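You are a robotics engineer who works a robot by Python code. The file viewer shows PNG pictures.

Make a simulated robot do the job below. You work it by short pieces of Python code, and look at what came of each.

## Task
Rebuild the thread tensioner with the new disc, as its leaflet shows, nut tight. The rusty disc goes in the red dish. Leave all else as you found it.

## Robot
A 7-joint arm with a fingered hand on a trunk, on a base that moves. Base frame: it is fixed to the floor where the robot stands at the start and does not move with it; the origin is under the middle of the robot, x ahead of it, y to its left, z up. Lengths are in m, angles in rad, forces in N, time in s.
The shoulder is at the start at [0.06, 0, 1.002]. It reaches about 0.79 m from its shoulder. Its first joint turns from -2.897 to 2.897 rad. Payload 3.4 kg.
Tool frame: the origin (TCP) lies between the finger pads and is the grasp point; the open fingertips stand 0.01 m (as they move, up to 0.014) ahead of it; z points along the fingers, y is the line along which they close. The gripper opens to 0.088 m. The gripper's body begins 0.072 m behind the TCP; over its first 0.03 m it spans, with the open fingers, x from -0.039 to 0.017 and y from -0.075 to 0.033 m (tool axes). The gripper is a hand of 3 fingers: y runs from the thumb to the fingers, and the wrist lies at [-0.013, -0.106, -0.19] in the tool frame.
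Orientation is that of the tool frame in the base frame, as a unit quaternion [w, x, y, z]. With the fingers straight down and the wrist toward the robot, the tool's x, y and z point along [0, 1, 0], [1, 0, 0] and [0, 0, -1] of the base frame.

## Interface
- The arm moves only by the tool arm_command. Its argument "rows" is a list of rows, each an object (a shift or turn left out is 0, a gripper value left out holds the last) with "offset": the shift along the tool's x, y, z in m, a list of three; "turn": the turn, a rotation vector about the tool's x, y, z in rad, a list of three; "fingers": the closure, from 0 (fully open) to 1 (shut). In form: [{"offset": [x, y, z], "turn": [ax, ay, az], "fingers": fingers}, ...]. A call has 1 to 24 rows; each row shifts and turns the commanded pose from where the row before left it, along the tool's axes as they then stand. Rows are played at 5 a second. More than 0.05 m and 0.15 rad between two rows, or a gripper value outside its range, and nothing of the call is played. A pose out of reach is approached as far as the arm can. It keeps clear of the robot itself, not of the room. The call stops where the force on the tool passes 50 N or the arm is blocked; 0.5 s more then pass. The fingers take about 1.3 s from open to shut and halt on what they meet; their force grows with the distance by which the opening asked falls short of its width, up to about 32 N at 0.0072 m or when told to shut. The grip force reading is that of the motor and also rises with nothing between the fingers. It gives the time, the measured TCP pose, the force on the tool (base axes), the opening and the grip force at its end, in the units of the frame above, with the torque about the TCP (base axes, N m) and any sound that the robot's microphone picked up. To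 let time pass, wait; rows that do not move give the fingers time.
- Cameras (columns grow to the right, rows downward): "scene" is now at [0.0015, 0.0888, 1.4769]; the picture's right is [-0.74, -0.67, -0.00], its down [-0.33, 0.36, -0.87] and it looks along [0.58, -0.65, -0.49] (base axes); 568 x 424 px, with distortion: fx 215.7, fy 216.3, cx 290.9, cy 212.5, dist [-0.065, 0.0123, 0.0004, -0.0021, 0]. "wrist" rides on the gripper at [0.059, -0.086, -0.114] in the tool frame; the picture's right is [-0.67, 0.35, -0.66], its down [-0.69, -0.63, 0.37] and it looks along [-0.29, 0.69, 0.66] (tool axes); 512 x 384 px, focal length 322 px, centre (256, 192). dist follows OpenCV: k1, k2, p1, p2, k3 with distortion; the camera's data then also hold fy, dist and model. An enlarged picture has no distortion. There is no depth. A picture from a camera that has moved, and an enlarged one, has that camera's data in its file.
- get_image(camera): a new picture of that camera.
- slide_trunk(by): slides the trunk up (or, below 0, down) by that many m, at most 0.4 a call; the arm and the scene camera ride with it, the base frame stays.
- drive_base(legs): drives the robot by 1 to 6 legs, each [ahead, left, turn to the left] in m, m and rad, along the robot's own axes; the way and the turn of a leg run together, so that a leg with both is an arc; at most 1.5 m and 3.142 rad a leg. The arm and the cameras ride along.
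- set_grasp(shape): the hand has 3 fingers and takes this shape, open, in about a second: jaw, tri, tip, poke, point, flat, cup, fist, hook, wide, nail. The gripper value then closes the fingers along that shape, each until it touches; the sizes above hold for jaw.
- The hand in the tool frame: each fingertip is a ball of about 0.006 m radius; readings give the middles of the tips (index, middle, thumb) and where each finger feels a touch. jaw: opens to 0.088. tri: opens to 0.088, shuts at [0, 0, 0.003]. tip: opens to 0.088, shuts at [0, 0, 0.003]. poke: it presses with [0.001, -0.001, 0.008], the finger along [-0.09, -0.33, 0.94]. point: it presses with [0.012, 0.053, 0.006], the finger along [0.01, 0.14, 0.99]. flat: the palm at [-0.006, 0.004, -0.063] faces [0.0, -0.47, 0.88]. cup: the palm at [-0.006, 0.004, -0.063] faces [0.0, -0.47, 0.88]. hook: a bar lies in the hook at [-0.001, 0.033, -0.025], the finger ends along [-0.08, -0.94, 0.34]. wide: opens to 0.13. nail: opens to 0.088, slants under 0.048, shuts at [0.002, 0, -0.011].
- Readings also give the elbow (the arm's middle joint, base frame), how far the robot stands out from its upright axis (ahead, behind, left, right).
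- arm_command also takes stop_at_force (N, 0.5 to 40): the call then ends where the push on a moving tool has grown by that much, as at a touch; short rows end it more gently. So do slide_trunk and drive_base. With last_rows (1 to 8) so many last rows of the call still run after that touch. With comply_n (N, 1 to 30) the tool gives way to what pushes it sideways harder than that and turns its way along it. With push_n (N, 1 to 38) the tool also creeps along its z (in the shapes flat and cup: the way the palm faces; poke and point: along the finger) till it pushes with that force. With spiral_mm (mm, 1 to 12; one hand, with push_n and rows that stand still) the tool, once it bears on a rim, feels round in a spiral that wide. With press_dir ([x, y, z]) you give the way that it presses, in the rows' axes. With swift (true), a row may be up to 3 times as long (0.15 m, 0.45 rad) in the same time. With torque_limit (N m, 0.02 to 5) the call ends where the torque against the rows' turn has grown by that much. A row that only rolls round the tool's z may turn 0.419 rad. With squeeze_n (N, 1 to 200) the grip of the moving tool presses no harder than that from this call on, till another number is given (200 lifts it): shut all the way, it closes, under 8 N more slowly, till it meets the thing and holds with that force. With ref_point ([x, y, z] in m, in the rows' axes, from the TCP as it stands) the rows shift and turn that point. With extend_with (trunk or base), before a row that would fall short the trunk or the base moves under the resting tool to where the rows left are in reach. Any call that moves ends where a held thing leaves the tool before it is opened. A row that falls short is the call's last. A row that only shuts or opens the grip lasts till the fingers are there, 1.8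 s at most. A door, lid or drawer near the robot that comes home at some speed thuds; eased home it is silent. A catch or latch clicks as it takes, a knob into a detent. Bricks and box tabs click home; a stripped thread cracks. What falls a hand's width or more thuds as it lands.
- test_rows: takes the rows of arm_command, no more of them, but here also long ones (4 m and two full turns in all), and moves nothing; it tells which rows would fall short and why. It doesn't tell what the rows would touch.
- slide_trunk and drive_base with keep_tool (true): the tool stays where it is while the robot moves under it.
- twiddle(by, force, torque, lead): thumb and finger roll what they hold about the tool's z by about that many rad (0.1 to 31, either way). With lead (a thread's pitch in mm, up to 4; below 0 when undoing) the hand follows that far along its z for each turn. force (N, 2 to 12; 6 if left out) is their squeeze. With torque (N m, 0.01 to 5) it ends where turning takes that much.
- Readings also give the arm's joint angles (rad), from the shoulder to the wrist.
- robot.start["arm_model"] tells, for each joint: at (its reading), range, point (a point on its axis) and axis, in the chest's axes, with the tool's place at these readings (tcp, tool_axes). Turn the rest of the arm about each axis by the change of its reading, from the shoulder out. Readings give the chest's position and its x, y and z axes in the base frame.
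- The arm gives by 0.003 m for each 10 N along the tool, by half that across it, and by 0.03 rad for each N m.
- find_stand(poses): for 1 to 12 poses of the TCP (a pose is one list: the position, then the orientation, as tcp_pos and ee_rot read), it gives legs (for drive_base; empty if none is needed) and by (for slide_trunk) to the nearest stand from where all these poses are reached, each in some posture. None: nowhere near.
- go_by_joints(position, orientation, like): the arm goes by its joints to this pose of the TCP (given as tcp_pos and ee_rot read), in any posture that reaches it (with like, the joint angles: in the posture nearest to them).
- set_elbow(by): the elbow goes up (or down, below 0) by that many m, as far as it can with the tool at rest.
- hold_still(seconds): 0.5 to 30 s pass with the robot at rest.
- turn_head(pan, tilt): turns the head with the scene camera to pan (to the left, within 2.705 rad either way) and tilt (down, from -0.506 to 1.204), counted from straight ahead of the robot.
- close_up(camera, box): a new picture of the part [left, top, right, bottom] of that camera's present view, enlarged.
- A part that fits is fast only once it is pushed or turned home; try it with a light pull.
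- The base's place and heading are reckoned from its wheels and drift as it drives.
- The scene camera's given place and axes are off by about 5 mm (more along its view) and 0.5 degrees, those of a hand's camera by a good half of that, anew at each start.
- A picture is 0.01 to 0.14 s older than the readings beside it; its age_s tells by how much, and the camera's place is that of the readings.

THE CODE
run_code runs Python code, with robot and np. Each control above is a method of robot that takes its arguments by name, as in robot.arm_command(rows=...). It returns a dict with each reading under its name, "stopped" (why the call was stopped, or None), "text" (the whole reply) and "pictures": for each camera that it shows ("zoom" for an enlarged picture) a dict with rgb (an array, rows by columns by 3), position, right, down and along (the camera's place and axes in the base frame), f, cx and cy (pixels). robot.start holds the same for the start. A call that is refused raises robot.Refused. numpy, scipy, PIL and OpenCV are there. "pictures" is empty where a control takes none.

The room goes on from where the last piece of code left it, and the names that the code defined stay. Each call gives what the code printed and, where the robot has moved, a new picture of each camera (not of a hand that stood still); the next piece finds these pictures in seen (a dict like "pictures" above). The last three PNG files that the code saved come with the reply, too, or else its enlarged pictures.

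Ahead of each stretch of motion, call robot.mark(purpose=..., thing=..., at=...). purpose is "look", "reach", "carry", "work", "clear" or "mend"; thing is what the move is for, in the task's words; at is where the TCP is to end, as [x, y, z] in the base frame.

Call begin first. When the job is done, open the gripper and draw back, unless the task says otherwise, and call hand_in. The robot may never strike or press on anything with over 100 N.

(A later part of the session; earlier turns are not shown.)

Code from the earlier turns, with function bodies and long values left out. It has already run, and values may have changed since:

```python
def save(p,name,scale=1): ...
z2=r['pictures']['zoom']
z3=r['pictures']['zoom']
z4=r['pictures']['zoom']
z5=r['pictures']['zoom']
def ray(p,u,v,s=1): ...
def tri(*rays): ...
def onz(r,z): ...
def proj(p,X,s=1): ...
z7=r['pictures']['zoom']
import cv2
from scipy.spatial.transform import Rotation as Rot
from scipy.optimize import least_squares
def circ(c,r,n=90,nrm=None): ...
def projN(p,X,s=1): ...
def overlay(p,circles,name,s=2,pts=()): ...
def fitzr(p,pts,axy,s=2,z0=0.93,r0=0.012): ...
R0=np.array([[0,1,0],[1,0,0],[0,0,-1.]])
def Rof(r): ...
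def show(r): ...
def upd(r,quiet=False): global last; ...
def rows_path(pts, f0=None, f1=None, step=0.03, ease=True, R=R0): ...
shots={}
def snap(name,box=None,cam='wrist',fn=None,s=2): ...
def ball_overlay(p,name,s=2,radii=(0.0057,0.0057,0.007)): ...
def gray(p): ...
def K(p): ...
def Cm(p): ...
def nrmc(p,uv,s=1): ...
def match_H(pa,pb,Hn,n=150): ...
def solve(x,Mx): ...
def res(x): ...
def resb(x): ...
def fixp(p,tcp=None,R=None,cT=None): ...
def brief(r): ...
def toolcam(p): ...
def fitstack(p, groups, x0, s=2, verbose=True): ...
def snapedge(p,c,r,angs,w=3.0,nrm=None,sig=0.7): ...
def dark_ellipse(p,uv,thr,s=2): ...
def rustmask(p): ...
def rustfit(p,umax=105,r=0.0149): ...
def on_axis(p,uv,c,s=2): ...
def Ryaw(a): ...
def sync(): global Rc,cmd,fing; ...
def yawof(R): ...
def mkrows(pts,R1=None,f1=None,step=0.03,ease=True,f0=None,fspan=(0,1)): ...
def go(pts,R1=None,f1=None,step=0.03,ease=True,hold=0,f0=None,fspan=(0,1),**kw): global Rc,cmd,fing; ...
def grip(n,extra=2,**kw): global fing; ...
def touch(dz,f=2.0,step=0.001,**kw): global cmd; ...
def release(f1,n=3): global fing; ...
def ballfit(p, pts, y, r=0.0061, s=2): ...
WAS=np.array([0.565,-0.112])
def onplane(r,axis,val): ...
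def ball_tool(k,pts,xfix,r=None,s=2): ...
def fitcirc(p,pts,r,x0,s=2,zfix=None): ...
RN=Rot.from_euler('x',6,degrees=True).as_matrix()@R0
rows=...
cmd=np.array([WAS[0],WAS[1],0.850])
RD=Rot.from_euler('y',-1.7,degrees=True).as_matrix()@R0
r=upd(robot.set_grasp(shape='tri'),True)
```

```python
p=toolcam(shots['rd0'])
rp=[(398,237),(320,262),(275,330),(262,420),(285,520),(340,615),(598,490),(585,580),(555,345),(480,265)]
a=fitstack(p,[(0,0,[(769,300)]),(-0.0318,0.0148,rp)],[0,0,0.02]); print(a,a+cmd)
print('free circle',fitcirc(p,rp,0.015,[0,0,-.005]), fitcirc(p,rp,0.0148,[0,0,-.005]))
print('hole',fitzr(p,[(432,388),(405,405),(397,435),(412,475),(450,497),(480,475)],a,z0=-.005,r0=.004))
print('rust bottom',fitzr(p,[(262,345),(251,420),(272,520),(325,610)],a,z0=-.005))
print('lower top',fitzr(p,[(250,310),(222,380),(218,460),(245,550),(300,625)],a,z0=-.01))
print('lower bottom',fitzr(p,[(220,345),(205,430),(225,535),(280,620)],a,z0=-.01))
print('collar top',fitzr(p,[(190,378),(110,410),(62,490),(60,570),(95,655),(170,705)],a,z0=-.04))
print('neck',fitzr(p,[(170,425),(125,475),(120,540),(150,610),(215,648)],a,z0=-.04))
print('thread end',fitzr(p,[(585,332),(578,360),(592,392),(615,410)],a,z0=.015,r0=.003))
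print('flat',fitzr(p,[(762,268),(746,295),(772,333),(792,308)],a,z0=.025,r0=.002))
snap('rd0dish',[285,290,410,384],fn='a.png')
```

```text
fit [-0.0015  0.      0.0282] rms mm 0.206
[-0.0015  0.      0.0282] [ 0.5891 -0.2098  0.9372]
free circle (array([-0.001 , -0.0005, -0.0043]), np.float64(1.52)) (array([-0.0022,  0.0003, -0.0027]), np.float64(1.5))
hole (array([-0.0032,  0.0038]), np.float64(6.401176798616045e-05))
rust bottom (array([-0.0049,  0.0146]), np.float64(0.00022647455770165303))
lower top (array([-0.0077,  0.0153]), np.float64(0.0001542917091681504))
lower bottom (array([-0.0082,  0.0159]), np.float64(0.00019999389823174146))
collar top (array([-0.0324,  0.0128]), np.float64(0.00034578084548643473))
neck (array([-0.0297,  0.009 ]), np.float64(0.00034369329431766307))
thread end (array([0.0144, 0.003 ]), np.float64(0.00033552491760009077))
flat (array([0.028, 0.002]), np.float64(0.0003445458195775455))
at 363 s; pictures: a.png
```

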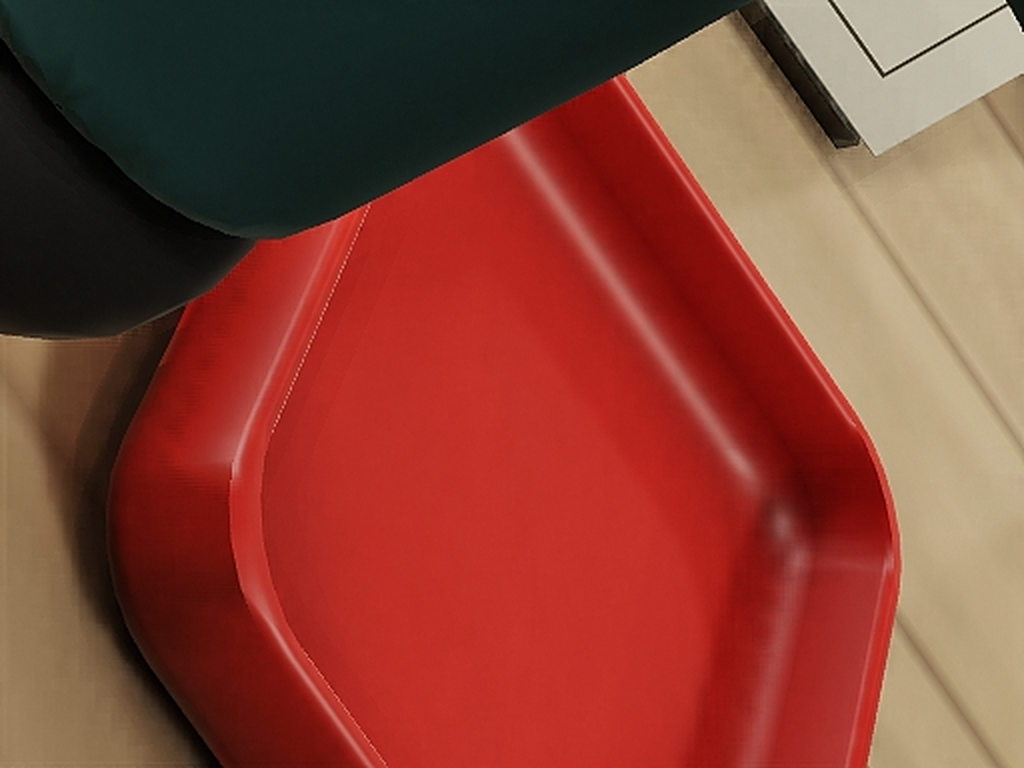

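```python
# correct the start pictures with the points known from the close views
def corr(p,q_ref,pairs):
    # small rotation of a camera so that known points fall on their pixels
    def f(x):
        out=[]
        for pic,uv,s,X in pairs:
            o,d=ray(pic,*uv,s); d=Rot.from_rotvec(x[:3]).apply(d); out+=list(np.cross(np.array(X)-(o+x[3:]),d)/0.0004)
        return np.r_[out,x[:3]/0.009,x[3:]/0.004]
    o=least_squares(f,np.zeros(6),x_scale=.001); print(o.x,np.abs(o.fun).max()); return o.x
off=np.array([-0.0009,-0.0006,0])
KN=dict(nut=np.array([0.5912,-0.2096,0.9412])+off,sl=np.array([0.6027,-0.164,0.8566])+off,sr=np.array([0.5795,-0.255,0.8567])+off)
xs=corr(z2,None,[(z7,(525,258),2,KN['nut']),(z7,(339,706),2,KN['sl']),(z7,(826,507),2,KN['sr'])])
xw=corr(z4,None,[(z4,(658,238),2,KN['nut']),(z4,(64,292),2,KN['sl']),(z3,(353.5,293),1.5,KN['sr'])])
def cray(p,uv,s,x):
    o,d=ray(p,*uv,s); return o+x[3:],Rot.from_rotvec(x[:3]).apply(d)
print('peg top',tri(cray(z2,(571,358),1.5,xs),cray(z5,(515,303),2,xw)))
print('plank',tri(cray(z2,(470,430),1.5,xs),cray(z5,(223,41),2,xw)),tri(cray(z2,(507,488),1.5,xs),cray(z5,(47,168),2,xw)))
cs=[onz(cray(z2,uv,1.5,xs),0.866) for uv in[(367,195),(510,140),(581,215),(432,285)]]; print(cs,np.mean(cs,0))
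print('dish bottom front',onz(cray(z2,(437,299),1.5,xs),0.85))
print('nut',onz(cray(shots['sc3'],(528,426),2,xs),0.864))
d=fixp(shots['rd0dish'])
print([onz(ray(d,u,v,2),z) for u,v,z in[(232,520,.866),(897,520,.866),(108,520,.85)]])
go([cmd+[-0.0007,0,-0.002]])
grip(2.5,extra=4); snap('rd1',[190,190,310,300],fn='a.png')
```

```text
[ 0.0013  0.007   0.0062  0.0004 -0.0008 -0.0024] 0.773360797708471
[-0.0029  0.0038 -0.0003 -0.0014 -0.0003 -0.001 ] 0.42293096472056496
peg top (array([ 0.5021, -0.3159,  0.8758]), [0.00034131677938249586, 0.0003413167793825148])
plank (array([ 0.5181, -0.2698,  0.8556]), [0.0003927016171564463, 0.0003927016171564076]) (array([ 0.4834, -0.2611,  0.8518]), [0.00028706299155793237, 0.0002870629915577633])
[array([ 0.6721, -0.3304,  0.866 ]), array([ 0.6544, -0.4088,  0.866 ]), array([ 0.5814, -0.3928,  0.866 ]), array([ 0.5947, -0.3104,  0.866 ])] [ 0.6257 -0.3606  0.866 ]
dish bottom front [ 0.6005 -0.3163  0.85  ]
nut [0.551  0.0538 0.864 ]
[array([ 0.5988, -0.3115,  0.866 ]), array([ 0.6526, -0.4085,  0.866 ]), array([ 0.6009, -0.3134,  0.85  ])]
clock: 363.4
tcp_pos: [0.5907, -0.209, 0.9065]
ee_rot: [0.011, 0.707, 0.707, 0.012]
force: [0.9, 0.3, 0.6]
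moment: [-0.01, 0.02, -0.02]
gripper_width: 0.0417
grip_force: 0.1
fingertips: [[0.0069, 0.0256, 0.0047], [-0.0076, 0.0273, 0.0027], [0.0005, -0.0285, 0.0018]]
joints allow a turn about the tool's z of: [1.92, -0.873]
cmd [ 0.5899 -0.2098  0.907 ] stopped None
clock: 365.3
tcp_pos: [0.5912, -0.2089, 0.9064]
ee_rot: [0.011, 0.707, 0.707, 0.012]
force: [1.6, -0.2, 0.1]
mean force: [0.67, 0.19, 0.16]
moment: [0.0, 0.0, 0.03]
gripper_width: 0.024
grip_force: 2.6
fingertips: [[0.0084, 0.0167, 0.0041], [-0.0081, 0.0179, 0.0024], [-0.0004, -0.0205, 0.002]]
touch: [[0.0061, 0.0133, 0.0032], [-0.0073, 0.0129, 0.0029], [-0.0013, -0.0148, 0.0024]]
joints allow a turn about the tool's z of: [1.92, -0.873]
cmd [ 0.5899 -0.2098  0.907 ] stopped None
at 365 s; pictures: scene, wrist, a.png
```

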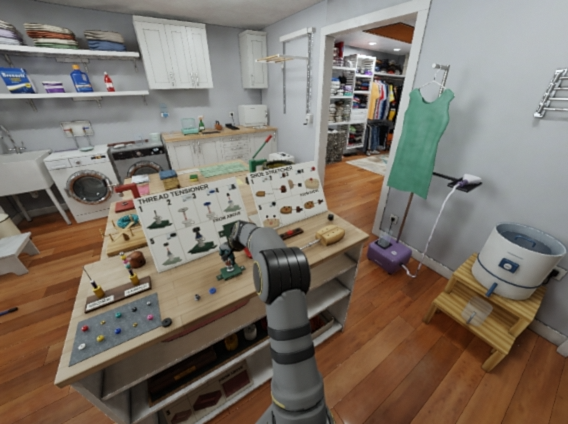

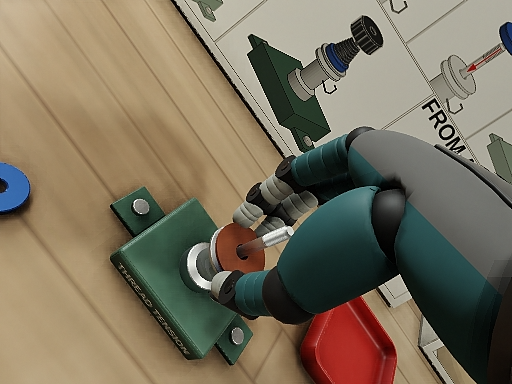

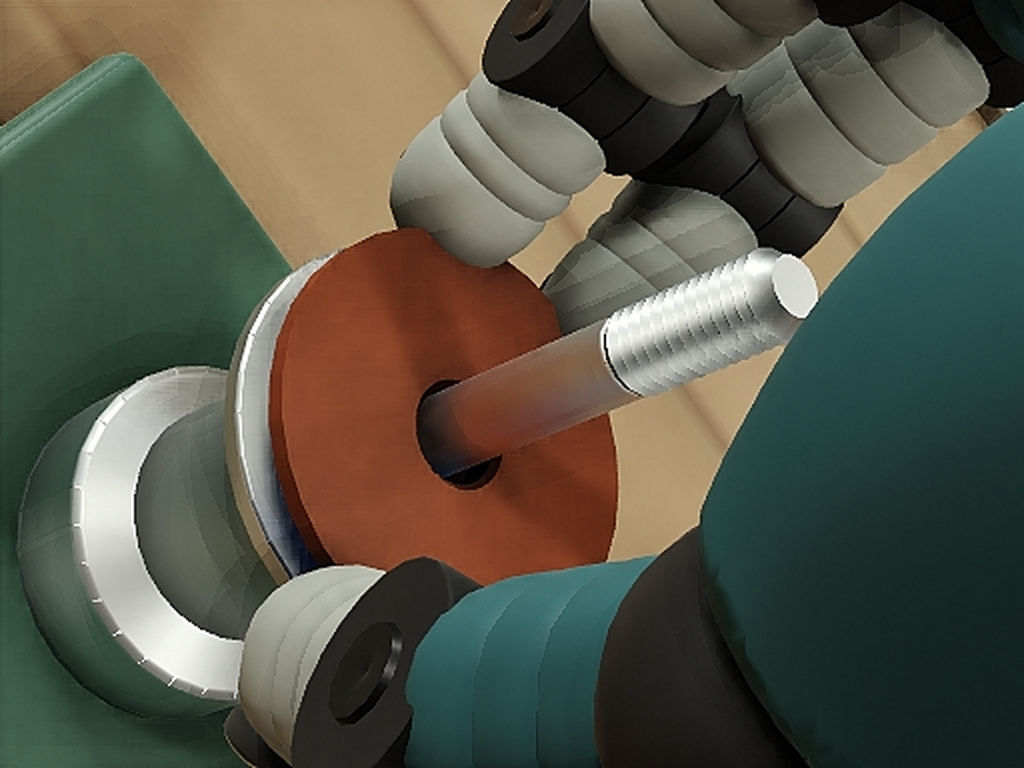

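```python
DISH=np.array([0.6255,-0.360])
robot.mark(purpose='carry',thing='rusty disc',at=[DISH[0],DISH[1],0.863])
go([cmd+[0.0007,0,0.002],cmd+[0.0007,0,0.026]],step=0.004)
snap('rd2',[190,190,310,300],fn='a.png')
```

```text
clock: 367.1
tcp_pos: [0.5908, -0.2087, 0.9191]
ee_rot: [0.011, 0.707, 0.707, 0.012]
force: [0.0, 0.1, -0.4]
moment: [0.0, -0.02, 0.0]
gripper_width: 0.0184
grip_force: 2.3
fingertips: [[0.0065, 0.0132, 0.0029], [-0.008, 0.0157, 0.0025], [0.0, -0.0155, 0.0018]]
joints allow a turn about the tool's z of: [1.92, -0.873]
stopped in row 7: the held thing left the tool; the commanded pose is now the measured one
cmd [ 0.5908 -0.2087  0.9191] stopped stopped in row 7: the held thing left the tool; the commanded pose is now the measured one
at 367 s; pictures: scene, wrist, a.png
```

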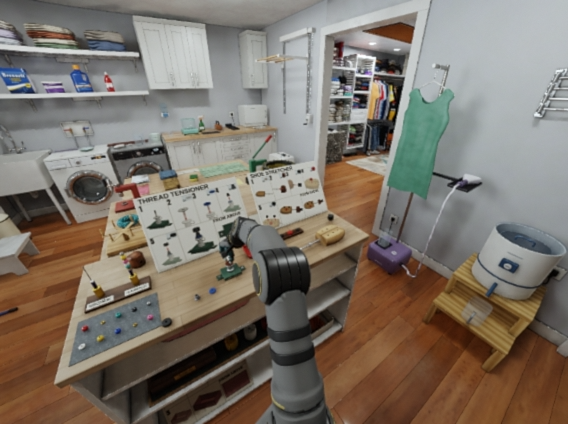

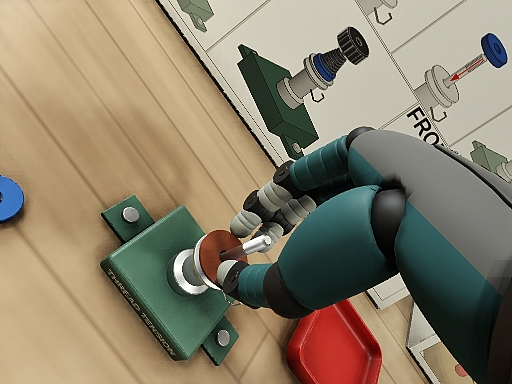

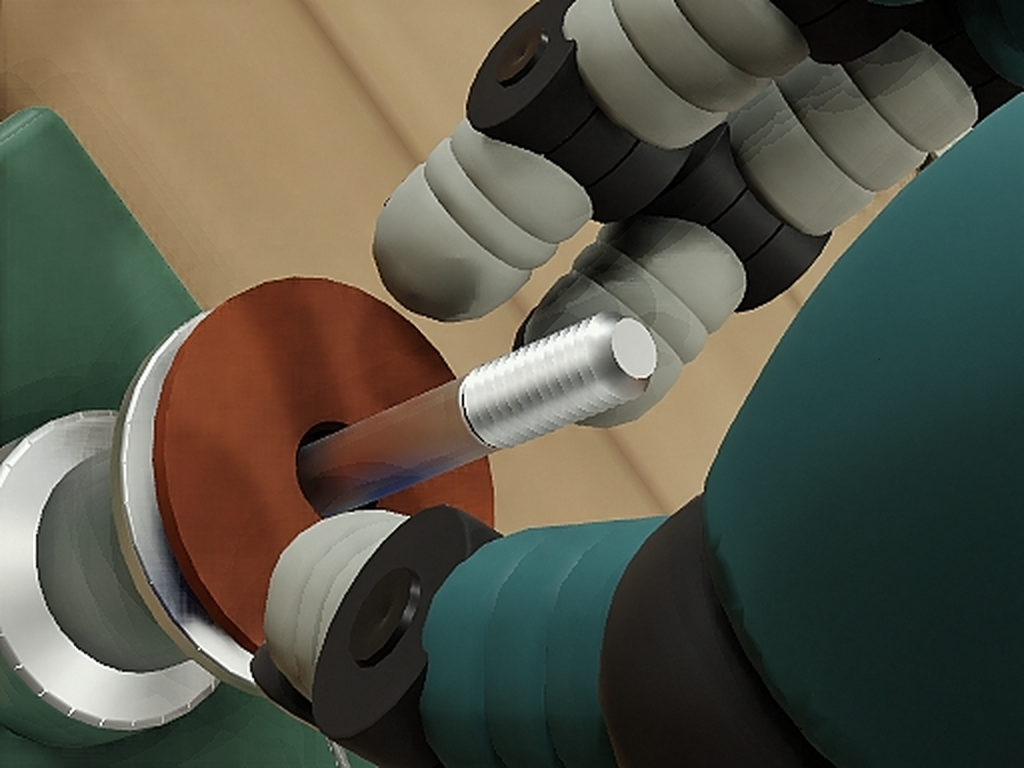

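```python
for k,top,rp in[('rd2',(634,348),[(300,277),(220,305),(175,375),(165,460),(190,560),(240,635)]),('nl4',(853,222),[(487,190),(410,215),(358,280),(338,365),(355,460)])]:
    a=fitstack(toolcam(shots[k]),[(0,0,[top]),(-0.0318,0.0148,rp)],[0,0,0.02]); print(k,a)
    if k=='rd2': a2=a
PT=np.array([0.5903,-0.2101,0.9353])
cmd=PT-a2; print(cmd)
robot.mark(purpose='mend',thing='rusty disc',at=[0.591,-0.2102,0.8945])
go([[0.591,-0.2102,0.931]],R1=RN,f0=0.75,f1=0.55,step=0.008)
r=upd(robot.set_grasp(shape='nail'),True); fing=0
go([[0.591,-0.2102,0.897]],f1=0.6,step=0.006,fspan=(0,0.7),hold=1)
snap('rd3',[190,180,320,300],fn='a.png')
```

```text
fit [ 0.0003 -0.0001  0.0152] rms mm 0.124
rd2 [ 0.0003 -0.0001  0.0152]
fit [-0.0007 -0.0007  0.0377] rms mm 0.147
nl4 [-0.0007 -0.0007  0.0377]
[ 0.59   -0.21    0.9201]
clock: 368.8
tcp_pos: [0.5906, -0.2097, 0.9322]
ee_rot: [-0.036, 0.707, 0.705, 0.035]
force: [0.8, -0.3, 0.7]
moment: [-0.03, -0.01, 0.0]
gripper_width: 0.0349
grip_force: 0.1
fingertips: [[0.0066, 0.0267, 0.004], [-0.008, 0.0251, 0.0043], [-0.0003, -0.0259, 0.0025]]
joints allow a turn about the tool's z of: [1.745, -0.698]
cmd [ 0.591  -0.2102  0.931 ] stopped None
clock: 372.1
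tcp_pos: [0.591, -0.21, 0.8983]
ee_rot: [-0.036, 0.707, 0.705, 0.035]
force: [0.2, 0.6, -0.1]
moment: [0.0, 0.02, 0.02]
gripper_width: 0.0362
grip_force: 0.1
fingertips: [[0.0008, 0.0246, -0.0114], [-0.0077, -0.003, -0.0384], [0.0008, -0.0255, -0.0114]]
joints allow a turn about the tool's z of: [1.745, -0.698]
cmd [ 0.591  -0.2102  0.897 ] stopped None
at 372 s; pictures: scene, wrist, a.png
```

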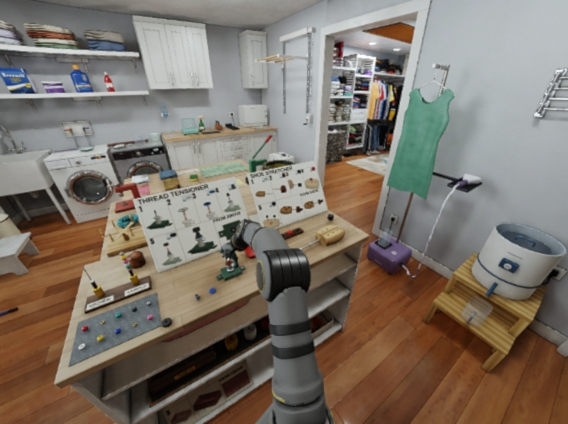

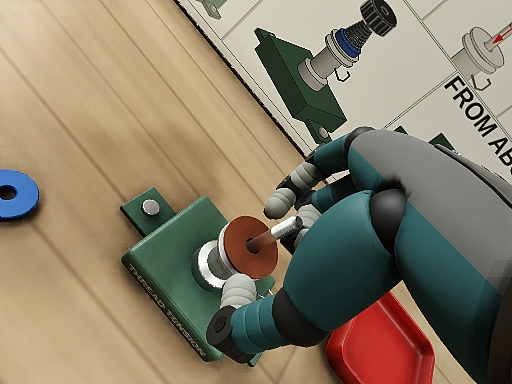

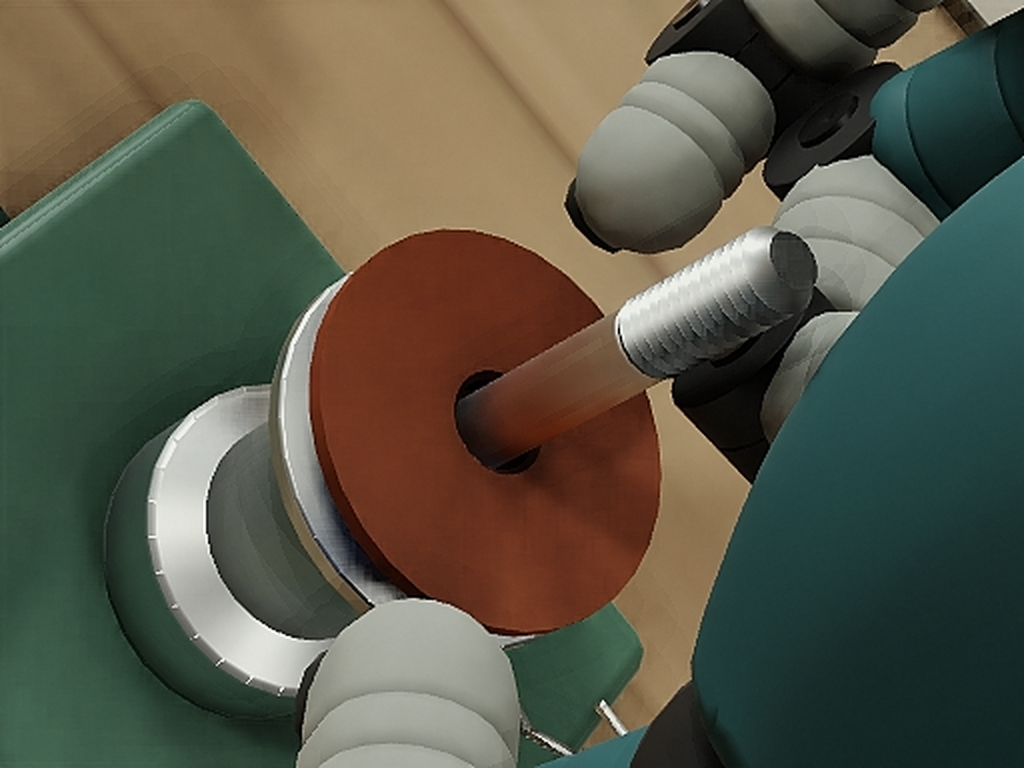

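```python
colA=[(265,357),(200,385),(163,460),(160,520),(190,600),(260,668)]
colB=[(250,387),(190,415),(153,480),(150,540),(180,615),(250,678)]
rpB=[(450,229),(375,252),(330,320),(320,400),(340,490),(400,575),(525,633),(615,598),(660,500),(652,410),(600,310),(530,252)]
pB=toolcam(shots['rd3']); pA=toolcam(shots['nl4'])
c,sd=fitcirc(pB,rpB,0.015,[0,0,0.005]); print('disc',c,sd)
aB=fitstack(pB,[(0,0,[(793,260)]),(-0.0318,0.015,rpB)],[0,0,0.03])
zr=fitzr(pB,colB,aB,z0=-.02); print(zr); dzc=zr[0][0]-aB[2]; rc=zr[0][1]
print(fitstack(pB,[(0,0,[(793,260)]),(dzc,rc,colB)],[0,0,0.03]),fitstack(pA,[(0,0,[(853,222)]),(dzc,rc,colA)],[0,0,0.03]))
print(dzc,rc)
```

```text
disc [-0.0006 -0.0001  0.0064] 0.71
fit [-0.0004 -0.0002  0.038 ] rms mm 0.087
(array([-0.0231,  0.0128]), np.float64(0.00023927551137200957))
fit [-0.0001 -0.0002  0.0377] rms mm 0.104
fit [ 0.0006 -0.001   0.0366] rms mm 0.151
[-0.0001 -0.0002  0.0377] [ 0.0006 -0.001   0.0366]
-0.06109473553046802 0.01281371175316325
at 372 s; pictures: none, as the robot has not moved
```

```python
go([cmd+[0,-0.0002,-0.0027]])
grip(4,extra=4); snap('rd4',[190,180,320,300],fn='a.png')
```

```text
clock: 372.7
tcp_pos: [0.5907, -0.2095, 0.8957]
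ee_rot: [-0.036, 0.707, 0.705, 0.035]
force: [-0.5, -0.3, -0.1]
moment: [-0.01, 0.02, -0.03]
gripper_width: 0.0351
grip_force: 0.0
fingertips: [[0.0008, 0.0246, -0.0114], [-0.0077, -0.003, -0.0384], [0.0013, -0.0236, -0.0119]]
joints allow a turn about the tool's z of: [1.745, -0.698]
cmd [ 0.591  -0.2104  0.8943] stopped None
clock: 374.3
tcp_pos: [0.5911, -0.2096, 0.8963]
ee_rot: [-0.036, 0.707, 0.705, 0.035]
force: [-0.2, 0.0, 3.1]
mean force: [0.04, 0.16, 1.23]
moment: [0.02, -0.02, 0.02]
gripper_width: 0.0238
grip_force: 4.1
fingertips: [[0.0021, 0.0167, -0.0112], [-0.0067, -0.0029, -0.0461], [0.0015, -0.019, -0.012]]
touch: [[0.0003, 0.0144, -0.007], -, [0.0005, -0.0152, -0.0064]]
joints allow a turn about the tool's z of: [1.745, -0.698]
cmd [ 0.591  -0.2104  0.8943] stopped None
at 374 s; pictures: scene, wrist, a.png
```

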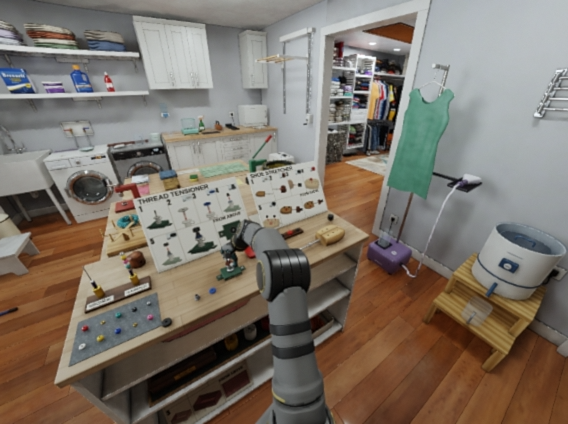

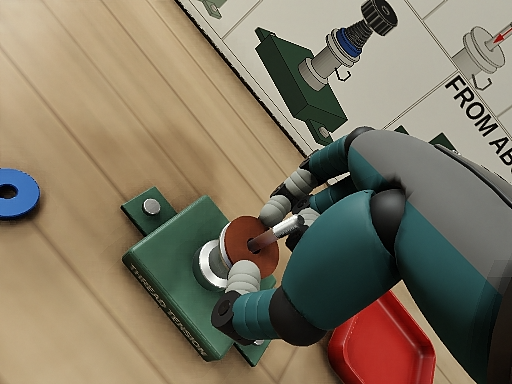

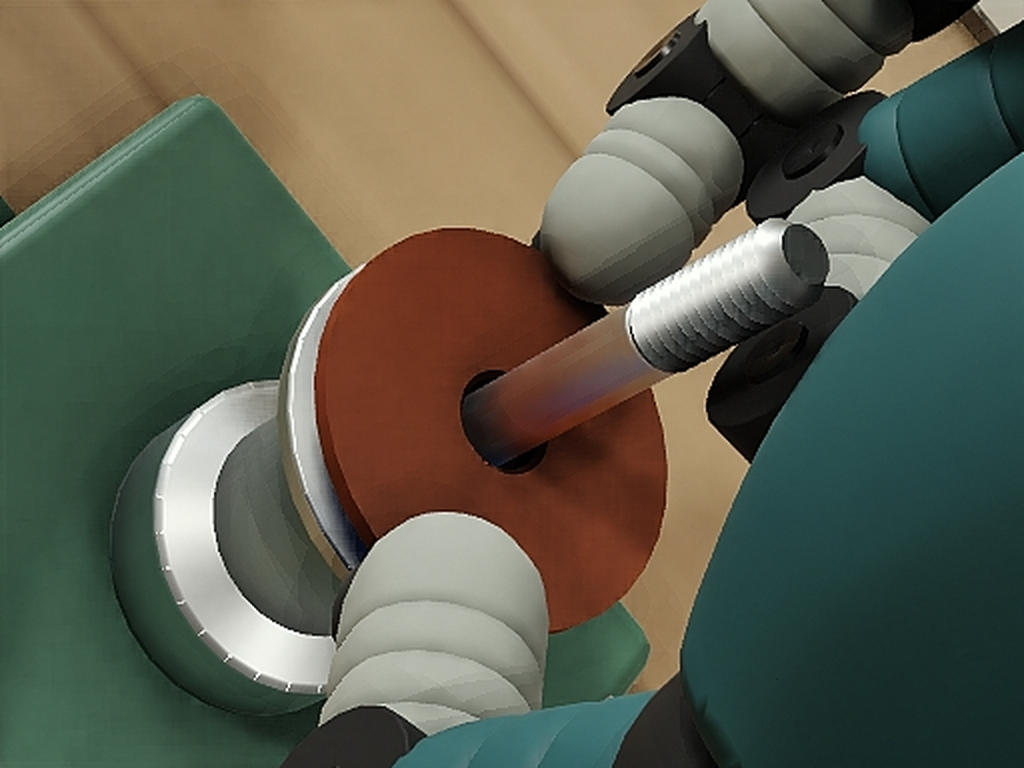

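```python
robot.mark(purpose='carry',thing='rusty disc',at=[DISH[0],DISH[1],0.856])
go([cmd+[0,0,0.027]],step=0.004,hold=1)
snap('rd5',[190,180,320,300],fn='a.png')
```

```text
clock: 376.5
tcp_pos: [0.5902, -0.209, 0.9207]
ee_rot: [-0.036, 0.707, 0.705, 0.035]
force: [-0.1, -0.2, 0.0]
moment: [-0.01, 0.01, -0.01]
gripper_width: 0.0233
grip_force: 3.9
fingertips: [[0.0009, 0.0182, -0.0102], [-0.0067, -0.0029, -0.0461], [0.0015, -0.019, -0.012]]
touch: [[0.0009, 0.0138, -0.0054], -, [0.001, -0.0139, -0.0074]]
joints allow a turn about the tool's z of: [1.745, -0.698]
cmd [ 0.591  -0.2104  0.9213] stopped None
at 376 s; pictures: scene, wrist, a.png
```

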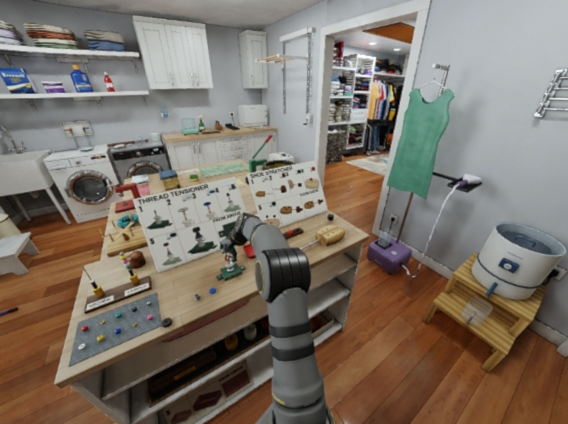

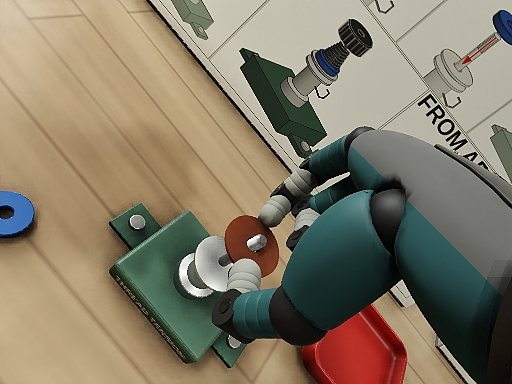

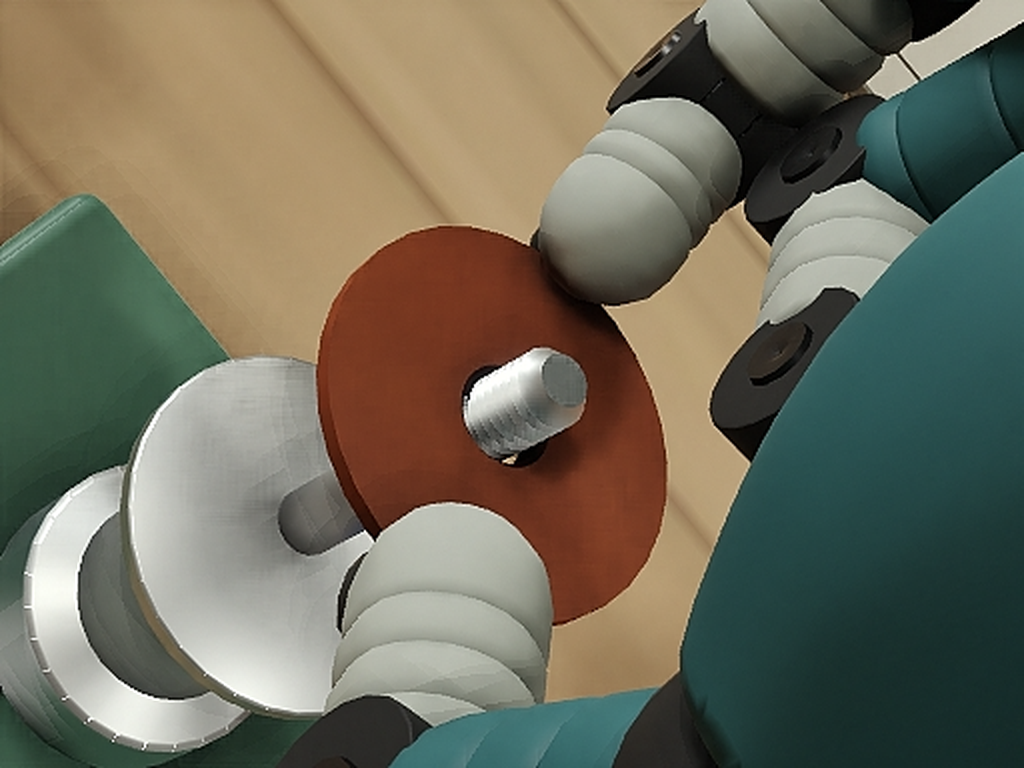

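```python
RDi=Rot.from_euler('z',15,degrees=True).as_matrix()@RN
tD=np.array([DISH[0]+0.003,DISH[1]+0.001,0.868])
c0=cmd.copy()
rows=mkrows([cmd+[0,0,0.017]],step=0.006,ease=False); cmd=cmd+[0,0,0.017]
rows+=mkrows([cmd+[0.003,-0.015,0.003],[0.608,-0.285,0.93],[0.624,-0.345,0.895],tD],R1=RDi,step=0.02)
t=robot.test_rows(rows=rows)['text']; print(len(rows),t)
if 'every row is in reach' in t:
    r=upd(robot.arm_command(rows=rows),True); cmd=tD; Rc=RDi; brief(r)
    if r['stopped']: sync()
    snap('rd6',fn='a.png')
else: cmd=c0
```

```text
15 would fall short: row 10, 11, 12, 13, 14, 15 (row 10: the arm is stretched; short by 0.017 m and 0.017 rad; no clear posture reaches the last pose from here; it does with the base 0.071 m ahead and -0.071 to the left; with extend_with the robot looks for a place from which the rows are in reach)
fingertips at the last pose, as now bent (base frame): [[0.646, -0.354, 0.878], [0.629, -0.37, 0.913], [0.61, -0.363, 0.88]]
at 376 s; pictures: scene, wrist
```

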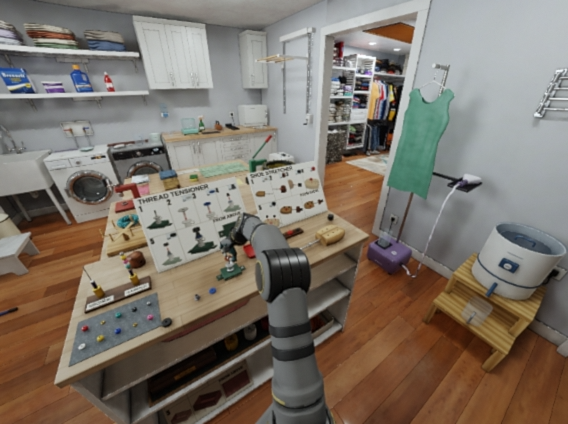

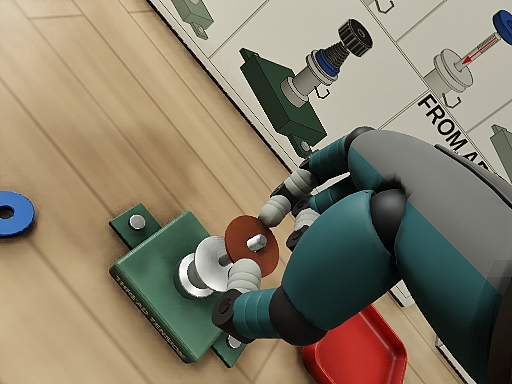

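```python
RDi=Rot.from_euler('z',-47,degrees=True).as_matrix()@RN
tD=np.array([DISH[0]+0.002,DISH[1]-0.002,0.868])
c0=cmd.copy()
rows=mkrows([cmd+[0,0,0.017]],step=0.006,ease=False); cmd=cmd+[0,0,0.017]
rows+=mkrows([cmd+[0.003,-0.015,0.003],[0.608,-0.285,0.93],[0.624,-0.347,0.895],tD],R1=RDi,step=0.019)
t=robot.test_rows(rows=rows)['text']; print(len(rows),t)
if 'every row is in reach' in t:
    r=upd(robot.arm_command(rows=rows),True); cmd=tD; Rc=RDi; brief(r)
    if r['stopped']: sync()
    snap('rd6',[130,140,390,384],fn='a.png')
else: cmd=c0
```

```text
16 every row is in reach
fingertips at the last pose, as now bent (base frame): [[0.64, -0.374, 0.878], [0.617, -0.367, 0.913], [0.615, -0.347, 0.88]]
clock: 380.1
tcp_pos: [0.6277, -0.3598, 0.8679]
ee_rot: [-0.021, 0.929, 0.366, 0.051]
force: [-0.8, 0.3, -1.5]
moment: [-0.01, -0.02, 0.01]
gripper_width: 0.0233
grip_force: 3.4
fingertips: [[0.0019, 0.0171, -0.0114], [-0.0067, -0.0029, -0.0461], [0.0006, -0.019, -0.0109]]
touch: [[0.0008, 0.0144, -0.0059], -, [0.0006, -0.0155, -0.0055]]
joints allow a turn about the tool's z of: [0.175, -0.524]
cmd [ 0.6275 -0.362   0.868 ] stopped None
at 380 s; pictures: scene, wrist, a.png
```

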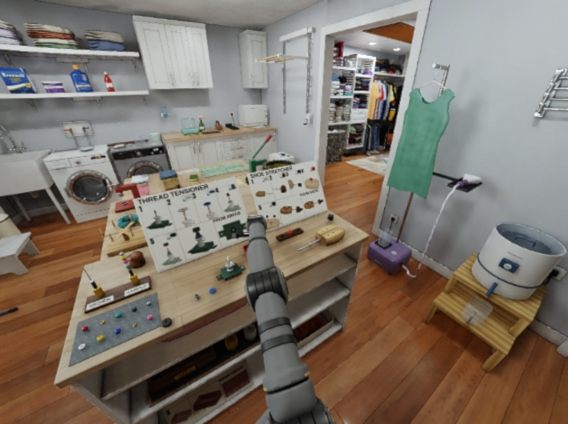

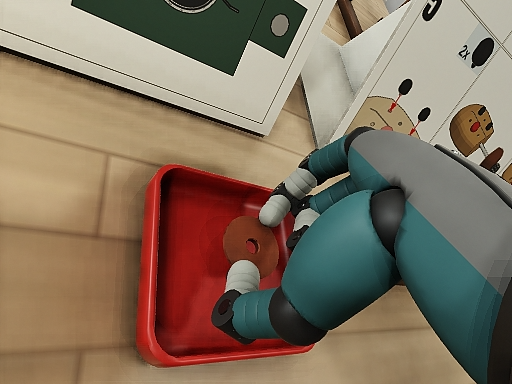

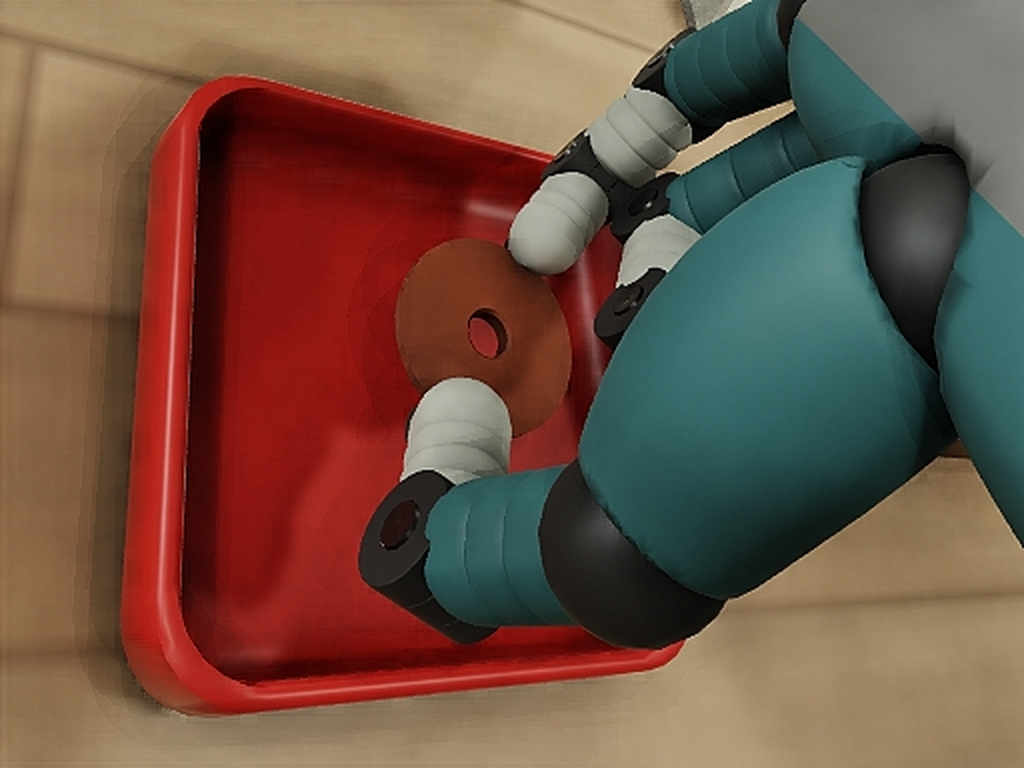

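```python
r=touch(0.016,1.8,step=0.0016)
robot.mark(purpose='clear',thing='rusty disc',at=[0.62,-0.355,0.89])
r=upd(robot.arm_command(rows=[{'fingers':0.63}]),True); fing=0.63; brief(r)
snap('rd7',[130,140,390,384],fn='a.png')
```

```text
clock: 382.6
tcp_pos: [0.6268, -0.3609, 0.8517]
ee_rot: [-0.02, 0.929, 0.366, 0.051]
force: [0.1, 0.1, -0.4]
moment: [0.03, 0.0, 0.0]
gripper_width: 0.0238
grip_force: 3.9
fingertips: [[0.0019, 0.0171, -0.0114], [-0.0067, -0.0029, -0.0461], [0.0023, -0.0193, -0.0122]]
touch: [[0.0007, 0.0138, -0.0065], -, [0.0016, -0.0151, -0.0063]]
joints allow a turn about the tool's z of: [0.349, -0.524]
cmd [ 0.6275 -0.362   0.852 ] stopped None
clock: 383.6
tcp_pos: [0.6268, -0.3607, 0.8518]
ee_rot: [-0.02, 0.929, 0.366, 0.051]
force: [-0.4, -0.3, 0.3]
mean force: [0.3, 0.03, -0.14]
moment: [-0.02, -0.01, -0.03]
gripper_width: 0.032
grip_force: 0.0
fingertips: [[0.0009, 0.0219, -0.0094], [-0.0065, -0.0029, -0.0418], [0.0011, -0.0233, -0.0125]]
touch: [-, -, [-0.0054, -0.0466, -0.017]]
joints allow a turn about the tool's z of: [0.349, -0.524]
cmd [ 0.6275 -0.362   0.852 ] stopped None
at 384 s; pictures: scene, wrist, a.png
```

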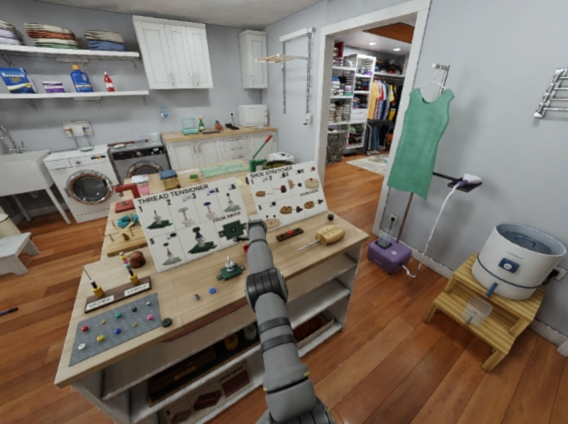

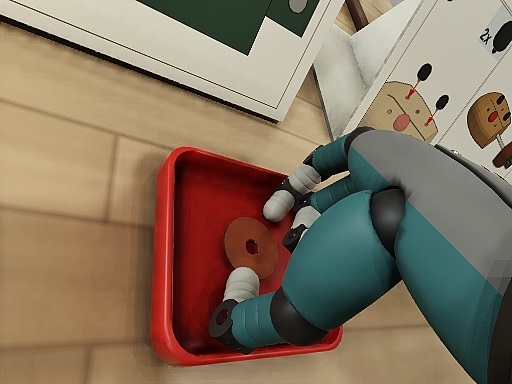

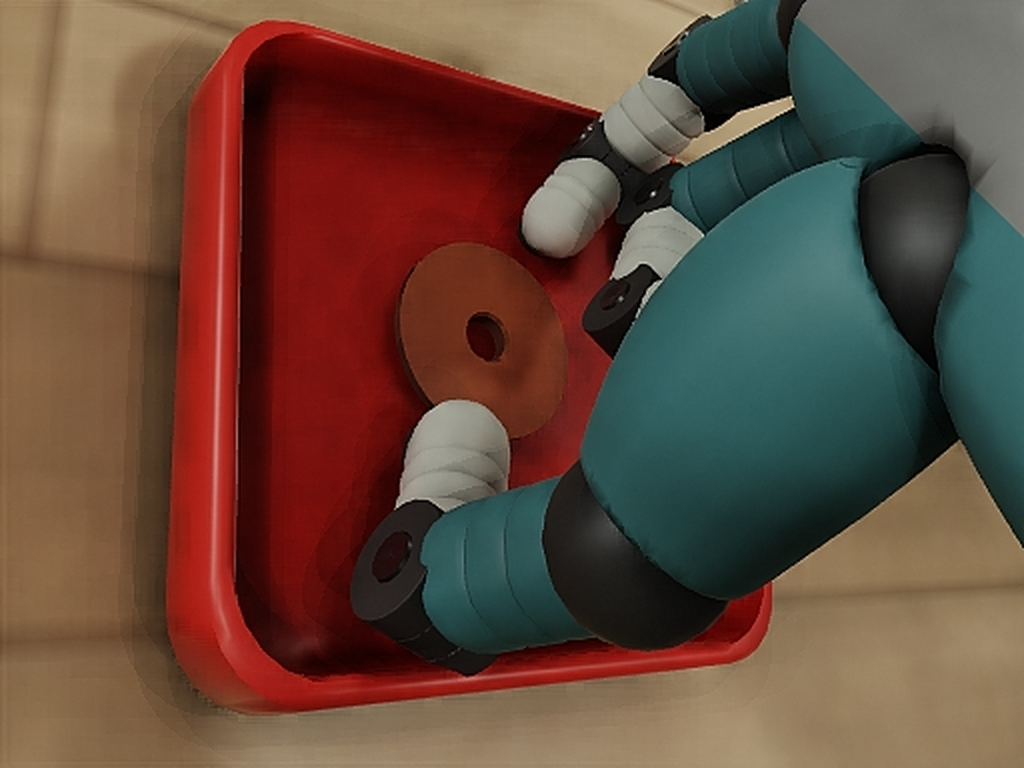

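```python
ND=np.array([0.5021,-0.3159])
rows=mkrows([cmd+[0.0007,-0.0007,0.028]],step=0.012,ease=False); cmd=cmd+[0.0007,-0.0007,0.028]
r=upd(robot.arm_command(rows=rows),True)
robot.mark(purpose='reach',thing='new disc',at=[ND[0],ND[1],0.864])
go([[0.59,-0.35,0.902],[0.525,-0.325,0.90],[ND[0]+0.0005,ND[1],0.880]],R1=RN,f1=0.58,step=0.022)
snap('nd0',[170,190,300,310],fn='a.png')
```

```text
clock: 387.1
tcp_pos: [0.503, -0.3169, 0.8803]
ee_rot: [-0.036, 0.707, 0.705, 0.036]
force: [0.0, -0.2, -0.1]
moment: [-0.02, -0.04, 0.0]
gripper_width: 0.0365
grip_force: 0.0
fingertips: [[0.0007, 0.0241, -0.0101], [-0.0069, -0.0037, -0.0403], [0.0008, -0.0249, -0.0111]]
joints allow a turn about the tool's z of: [2.269, -0.698]
cmd [ 0.5026 -0.3159  0.88  ] stopped None
at 387 s; pictures: scene, wrist, a.png
```

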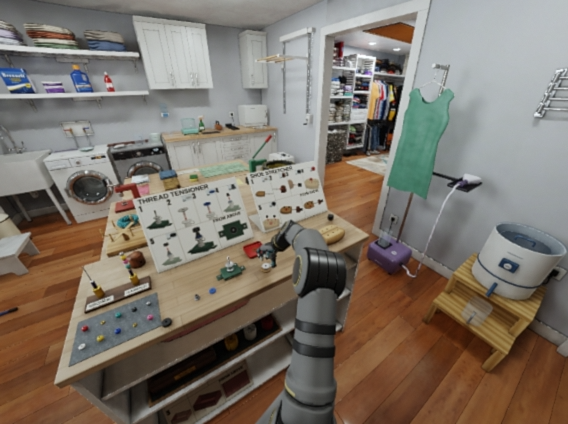

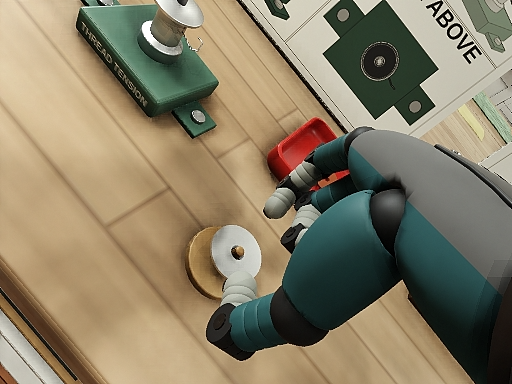

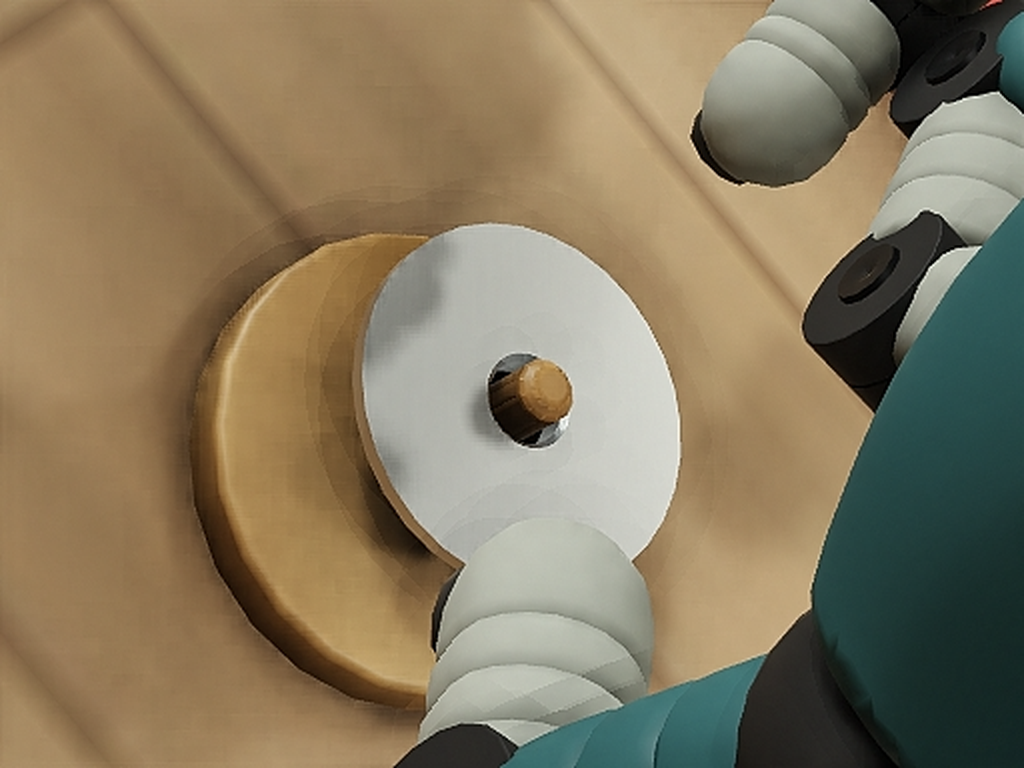

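```python
def silfit(p,mask,r,x0,keep,zoff=0):
    # far half of the outline is the top edge; near half is the bottom edge (1.4 mm lower)
    m=cv2.morphologyEx(mask.astype(np.uint8),cv2.MORPH_OPEN,np.ones((3,3)))
    c=max(cv2.findContours(m,cv2.RETR_EXTERNAL,cv2.CHAIN_APPROX_NONE)[0],key=len)[:,0].astype(float)
    c=c[[keep(u*2,v*2) for u,v in c]]; return c
def snapfit(p,c0,r,angs,w=3,tilt=False,it=3):
    x=np.r_[c0,0,0]
    for _ in range(it):
        n=np.array([x[3],x[4],1.0]); pts=snapedge(p,x[:3],r,angs,w=w,nrm=n); ds=np.array([ray(p,u,v)[1] for u,v in pts]); o=p['position']
        def f(y):
            nn=np.array([y[3],y[4],1.0]); t=((y[:3]-o)@nn)/(ds@nn); P=o+t[:,None]*ds
            return np.r_[(np.linalg.norm(P-y[:3],axis=1)-r)/1e-4,y[3:]/(1.0 if tilt else 1e-5)]
        q=least_squares(f,x,x_scale=[.001,.001,.001,.02,.02],loss='soft_l1'); x=q.x; w=max(1.5,w*0.7)
    return x,len(pts),np.std(q.fun).round(2)
p=toolcam(shots['nd0'])
npts=[(492,223),(420,248),(375,305),(363,385),(385,470),(440,543),(640,555),(678,470),(670,370),(620,285),(560,238)]
c,sd=fitcirc(p,npts,0.015,[0,0,-0.008]); print(c,sd,c+cmd)
angs=np.radians(np.r_[np.arange(-125,160,3)])
print('new',snapfit(p,c,0.015,angs,w=2))
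print('rusty rd3',snapfit(toolcam(shots['rd3']),[-0.0006,-0.0001,0.0064],0.015,np.radians(np.r_[np.arange(-150,-50,3),np.arange(-15,160,3)]),w=2))
for k in['rd4','rd5']:
    c4,_=fitcirc(toolcam(shots[k]),{'rd4':[(460,227),(385,250),(335,315),(325,400),(345,490),(555,631),(625,590),(666,500),(655,400),(530,247)],'rd5':[(455,225),(385,248),(337,310),(327,400),(350,485),(555,624),(625,585),(666,490),(655,395),(530,247)]}[k],0.015,[0,0,0.006])
    print(k,c4,snapfit(toolcam(shots[k]),c4,0.015,np.radians(np.r_[np.arange(-140,-50,3),np.arange(20,140,3)]),w=2,tilt=True))
print('stand base',fitzr(p,[(195,450),(215,560),(280,650),(370,703)],c,z0=-.03,r0=.02),fitzr(p,[(380,235),(280,280),(222,370),(218,450),(245,550),(320,650),(400,685)],c,z0=-.025,r0=.02))
print('peg',on_axis(p,(547,390),c))
```

```text
[ 0.0038 -0.0016 -0.0116] 0.67 [ 0.5064 -0.3175  0.8684]
new (array([ 0.0038, -0.0016, -0.0117,  0.    , -0.    ]), 92, np.float64(0.58))
rusty rd3 (array([-0.0001, -0.0003,  0.0059,  0.    , -0.    ]), 89, np.float64(0.59))
rd4 [-0.0006 -0.0002  0.007 ] (array([-0.0006, -0.0002,  0.0071,  0.0151,  0.001 ]), 66, np.float64(0.5))
rd5 [ 0.0004 -0.0005  0.0061] (array([ 0.0001, -0.0002,  0.0067,  0.0462,  0.0111]), 65, np.float64(0.54))
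stand base (array([-0.0303,  0.0203]), np.float64(0.0002834847915052889)) (array([-0.0269,  0.0197]), np.float64(0.00026226643862798174))
peg [ 0.0038 -0.0016 -0.009 ]
at 387 s; pictures: none, as the robot has not moved
```

```python
go([cmd+[0.0038,-0.0013,-0.008],cmd+[0.0042,-0.0014,-0.0198]],step=0.006,hold=1)
snap('nd1',[190,180,320,300],fn='a.png')
p=toolcam(shots['nd1']); print(snapfit(p,[-0.0004,-0.0002,0.008],0.015,np.radians(np.r_[np.arange(-150,-50,3),np.arange(-15,160,3)]),w=7,it=6))
```

```text
clock: 388.6
tcp_pos: [0.5063, -0.316, 0.8596]
ee_rot: [-0.036, 0.707, 0.705, 0.036]
force: [0.4, -0.2, 0.2]
moment: [0.02, 0.01, 0.0]
gripper_width: 0.0365
grip_force: 0.1
fingertips: [[0.0007, 0.0241, -0.0101], [-0.0069, -0.0037, -0.0403], [0.0008, -0.0249, -0.0111]]
joints allow a turn about the tool's z of: [2.269, -0.698]
cmd [ 0.5068 -0.3173  0.8602] stopped None
(array([ 0.0004, -0.0004,  0.0084,  0.    ,  0.    ]), 93, np.float64(0.55))
at 389 s; pictures: scene, wrist, a.png
```

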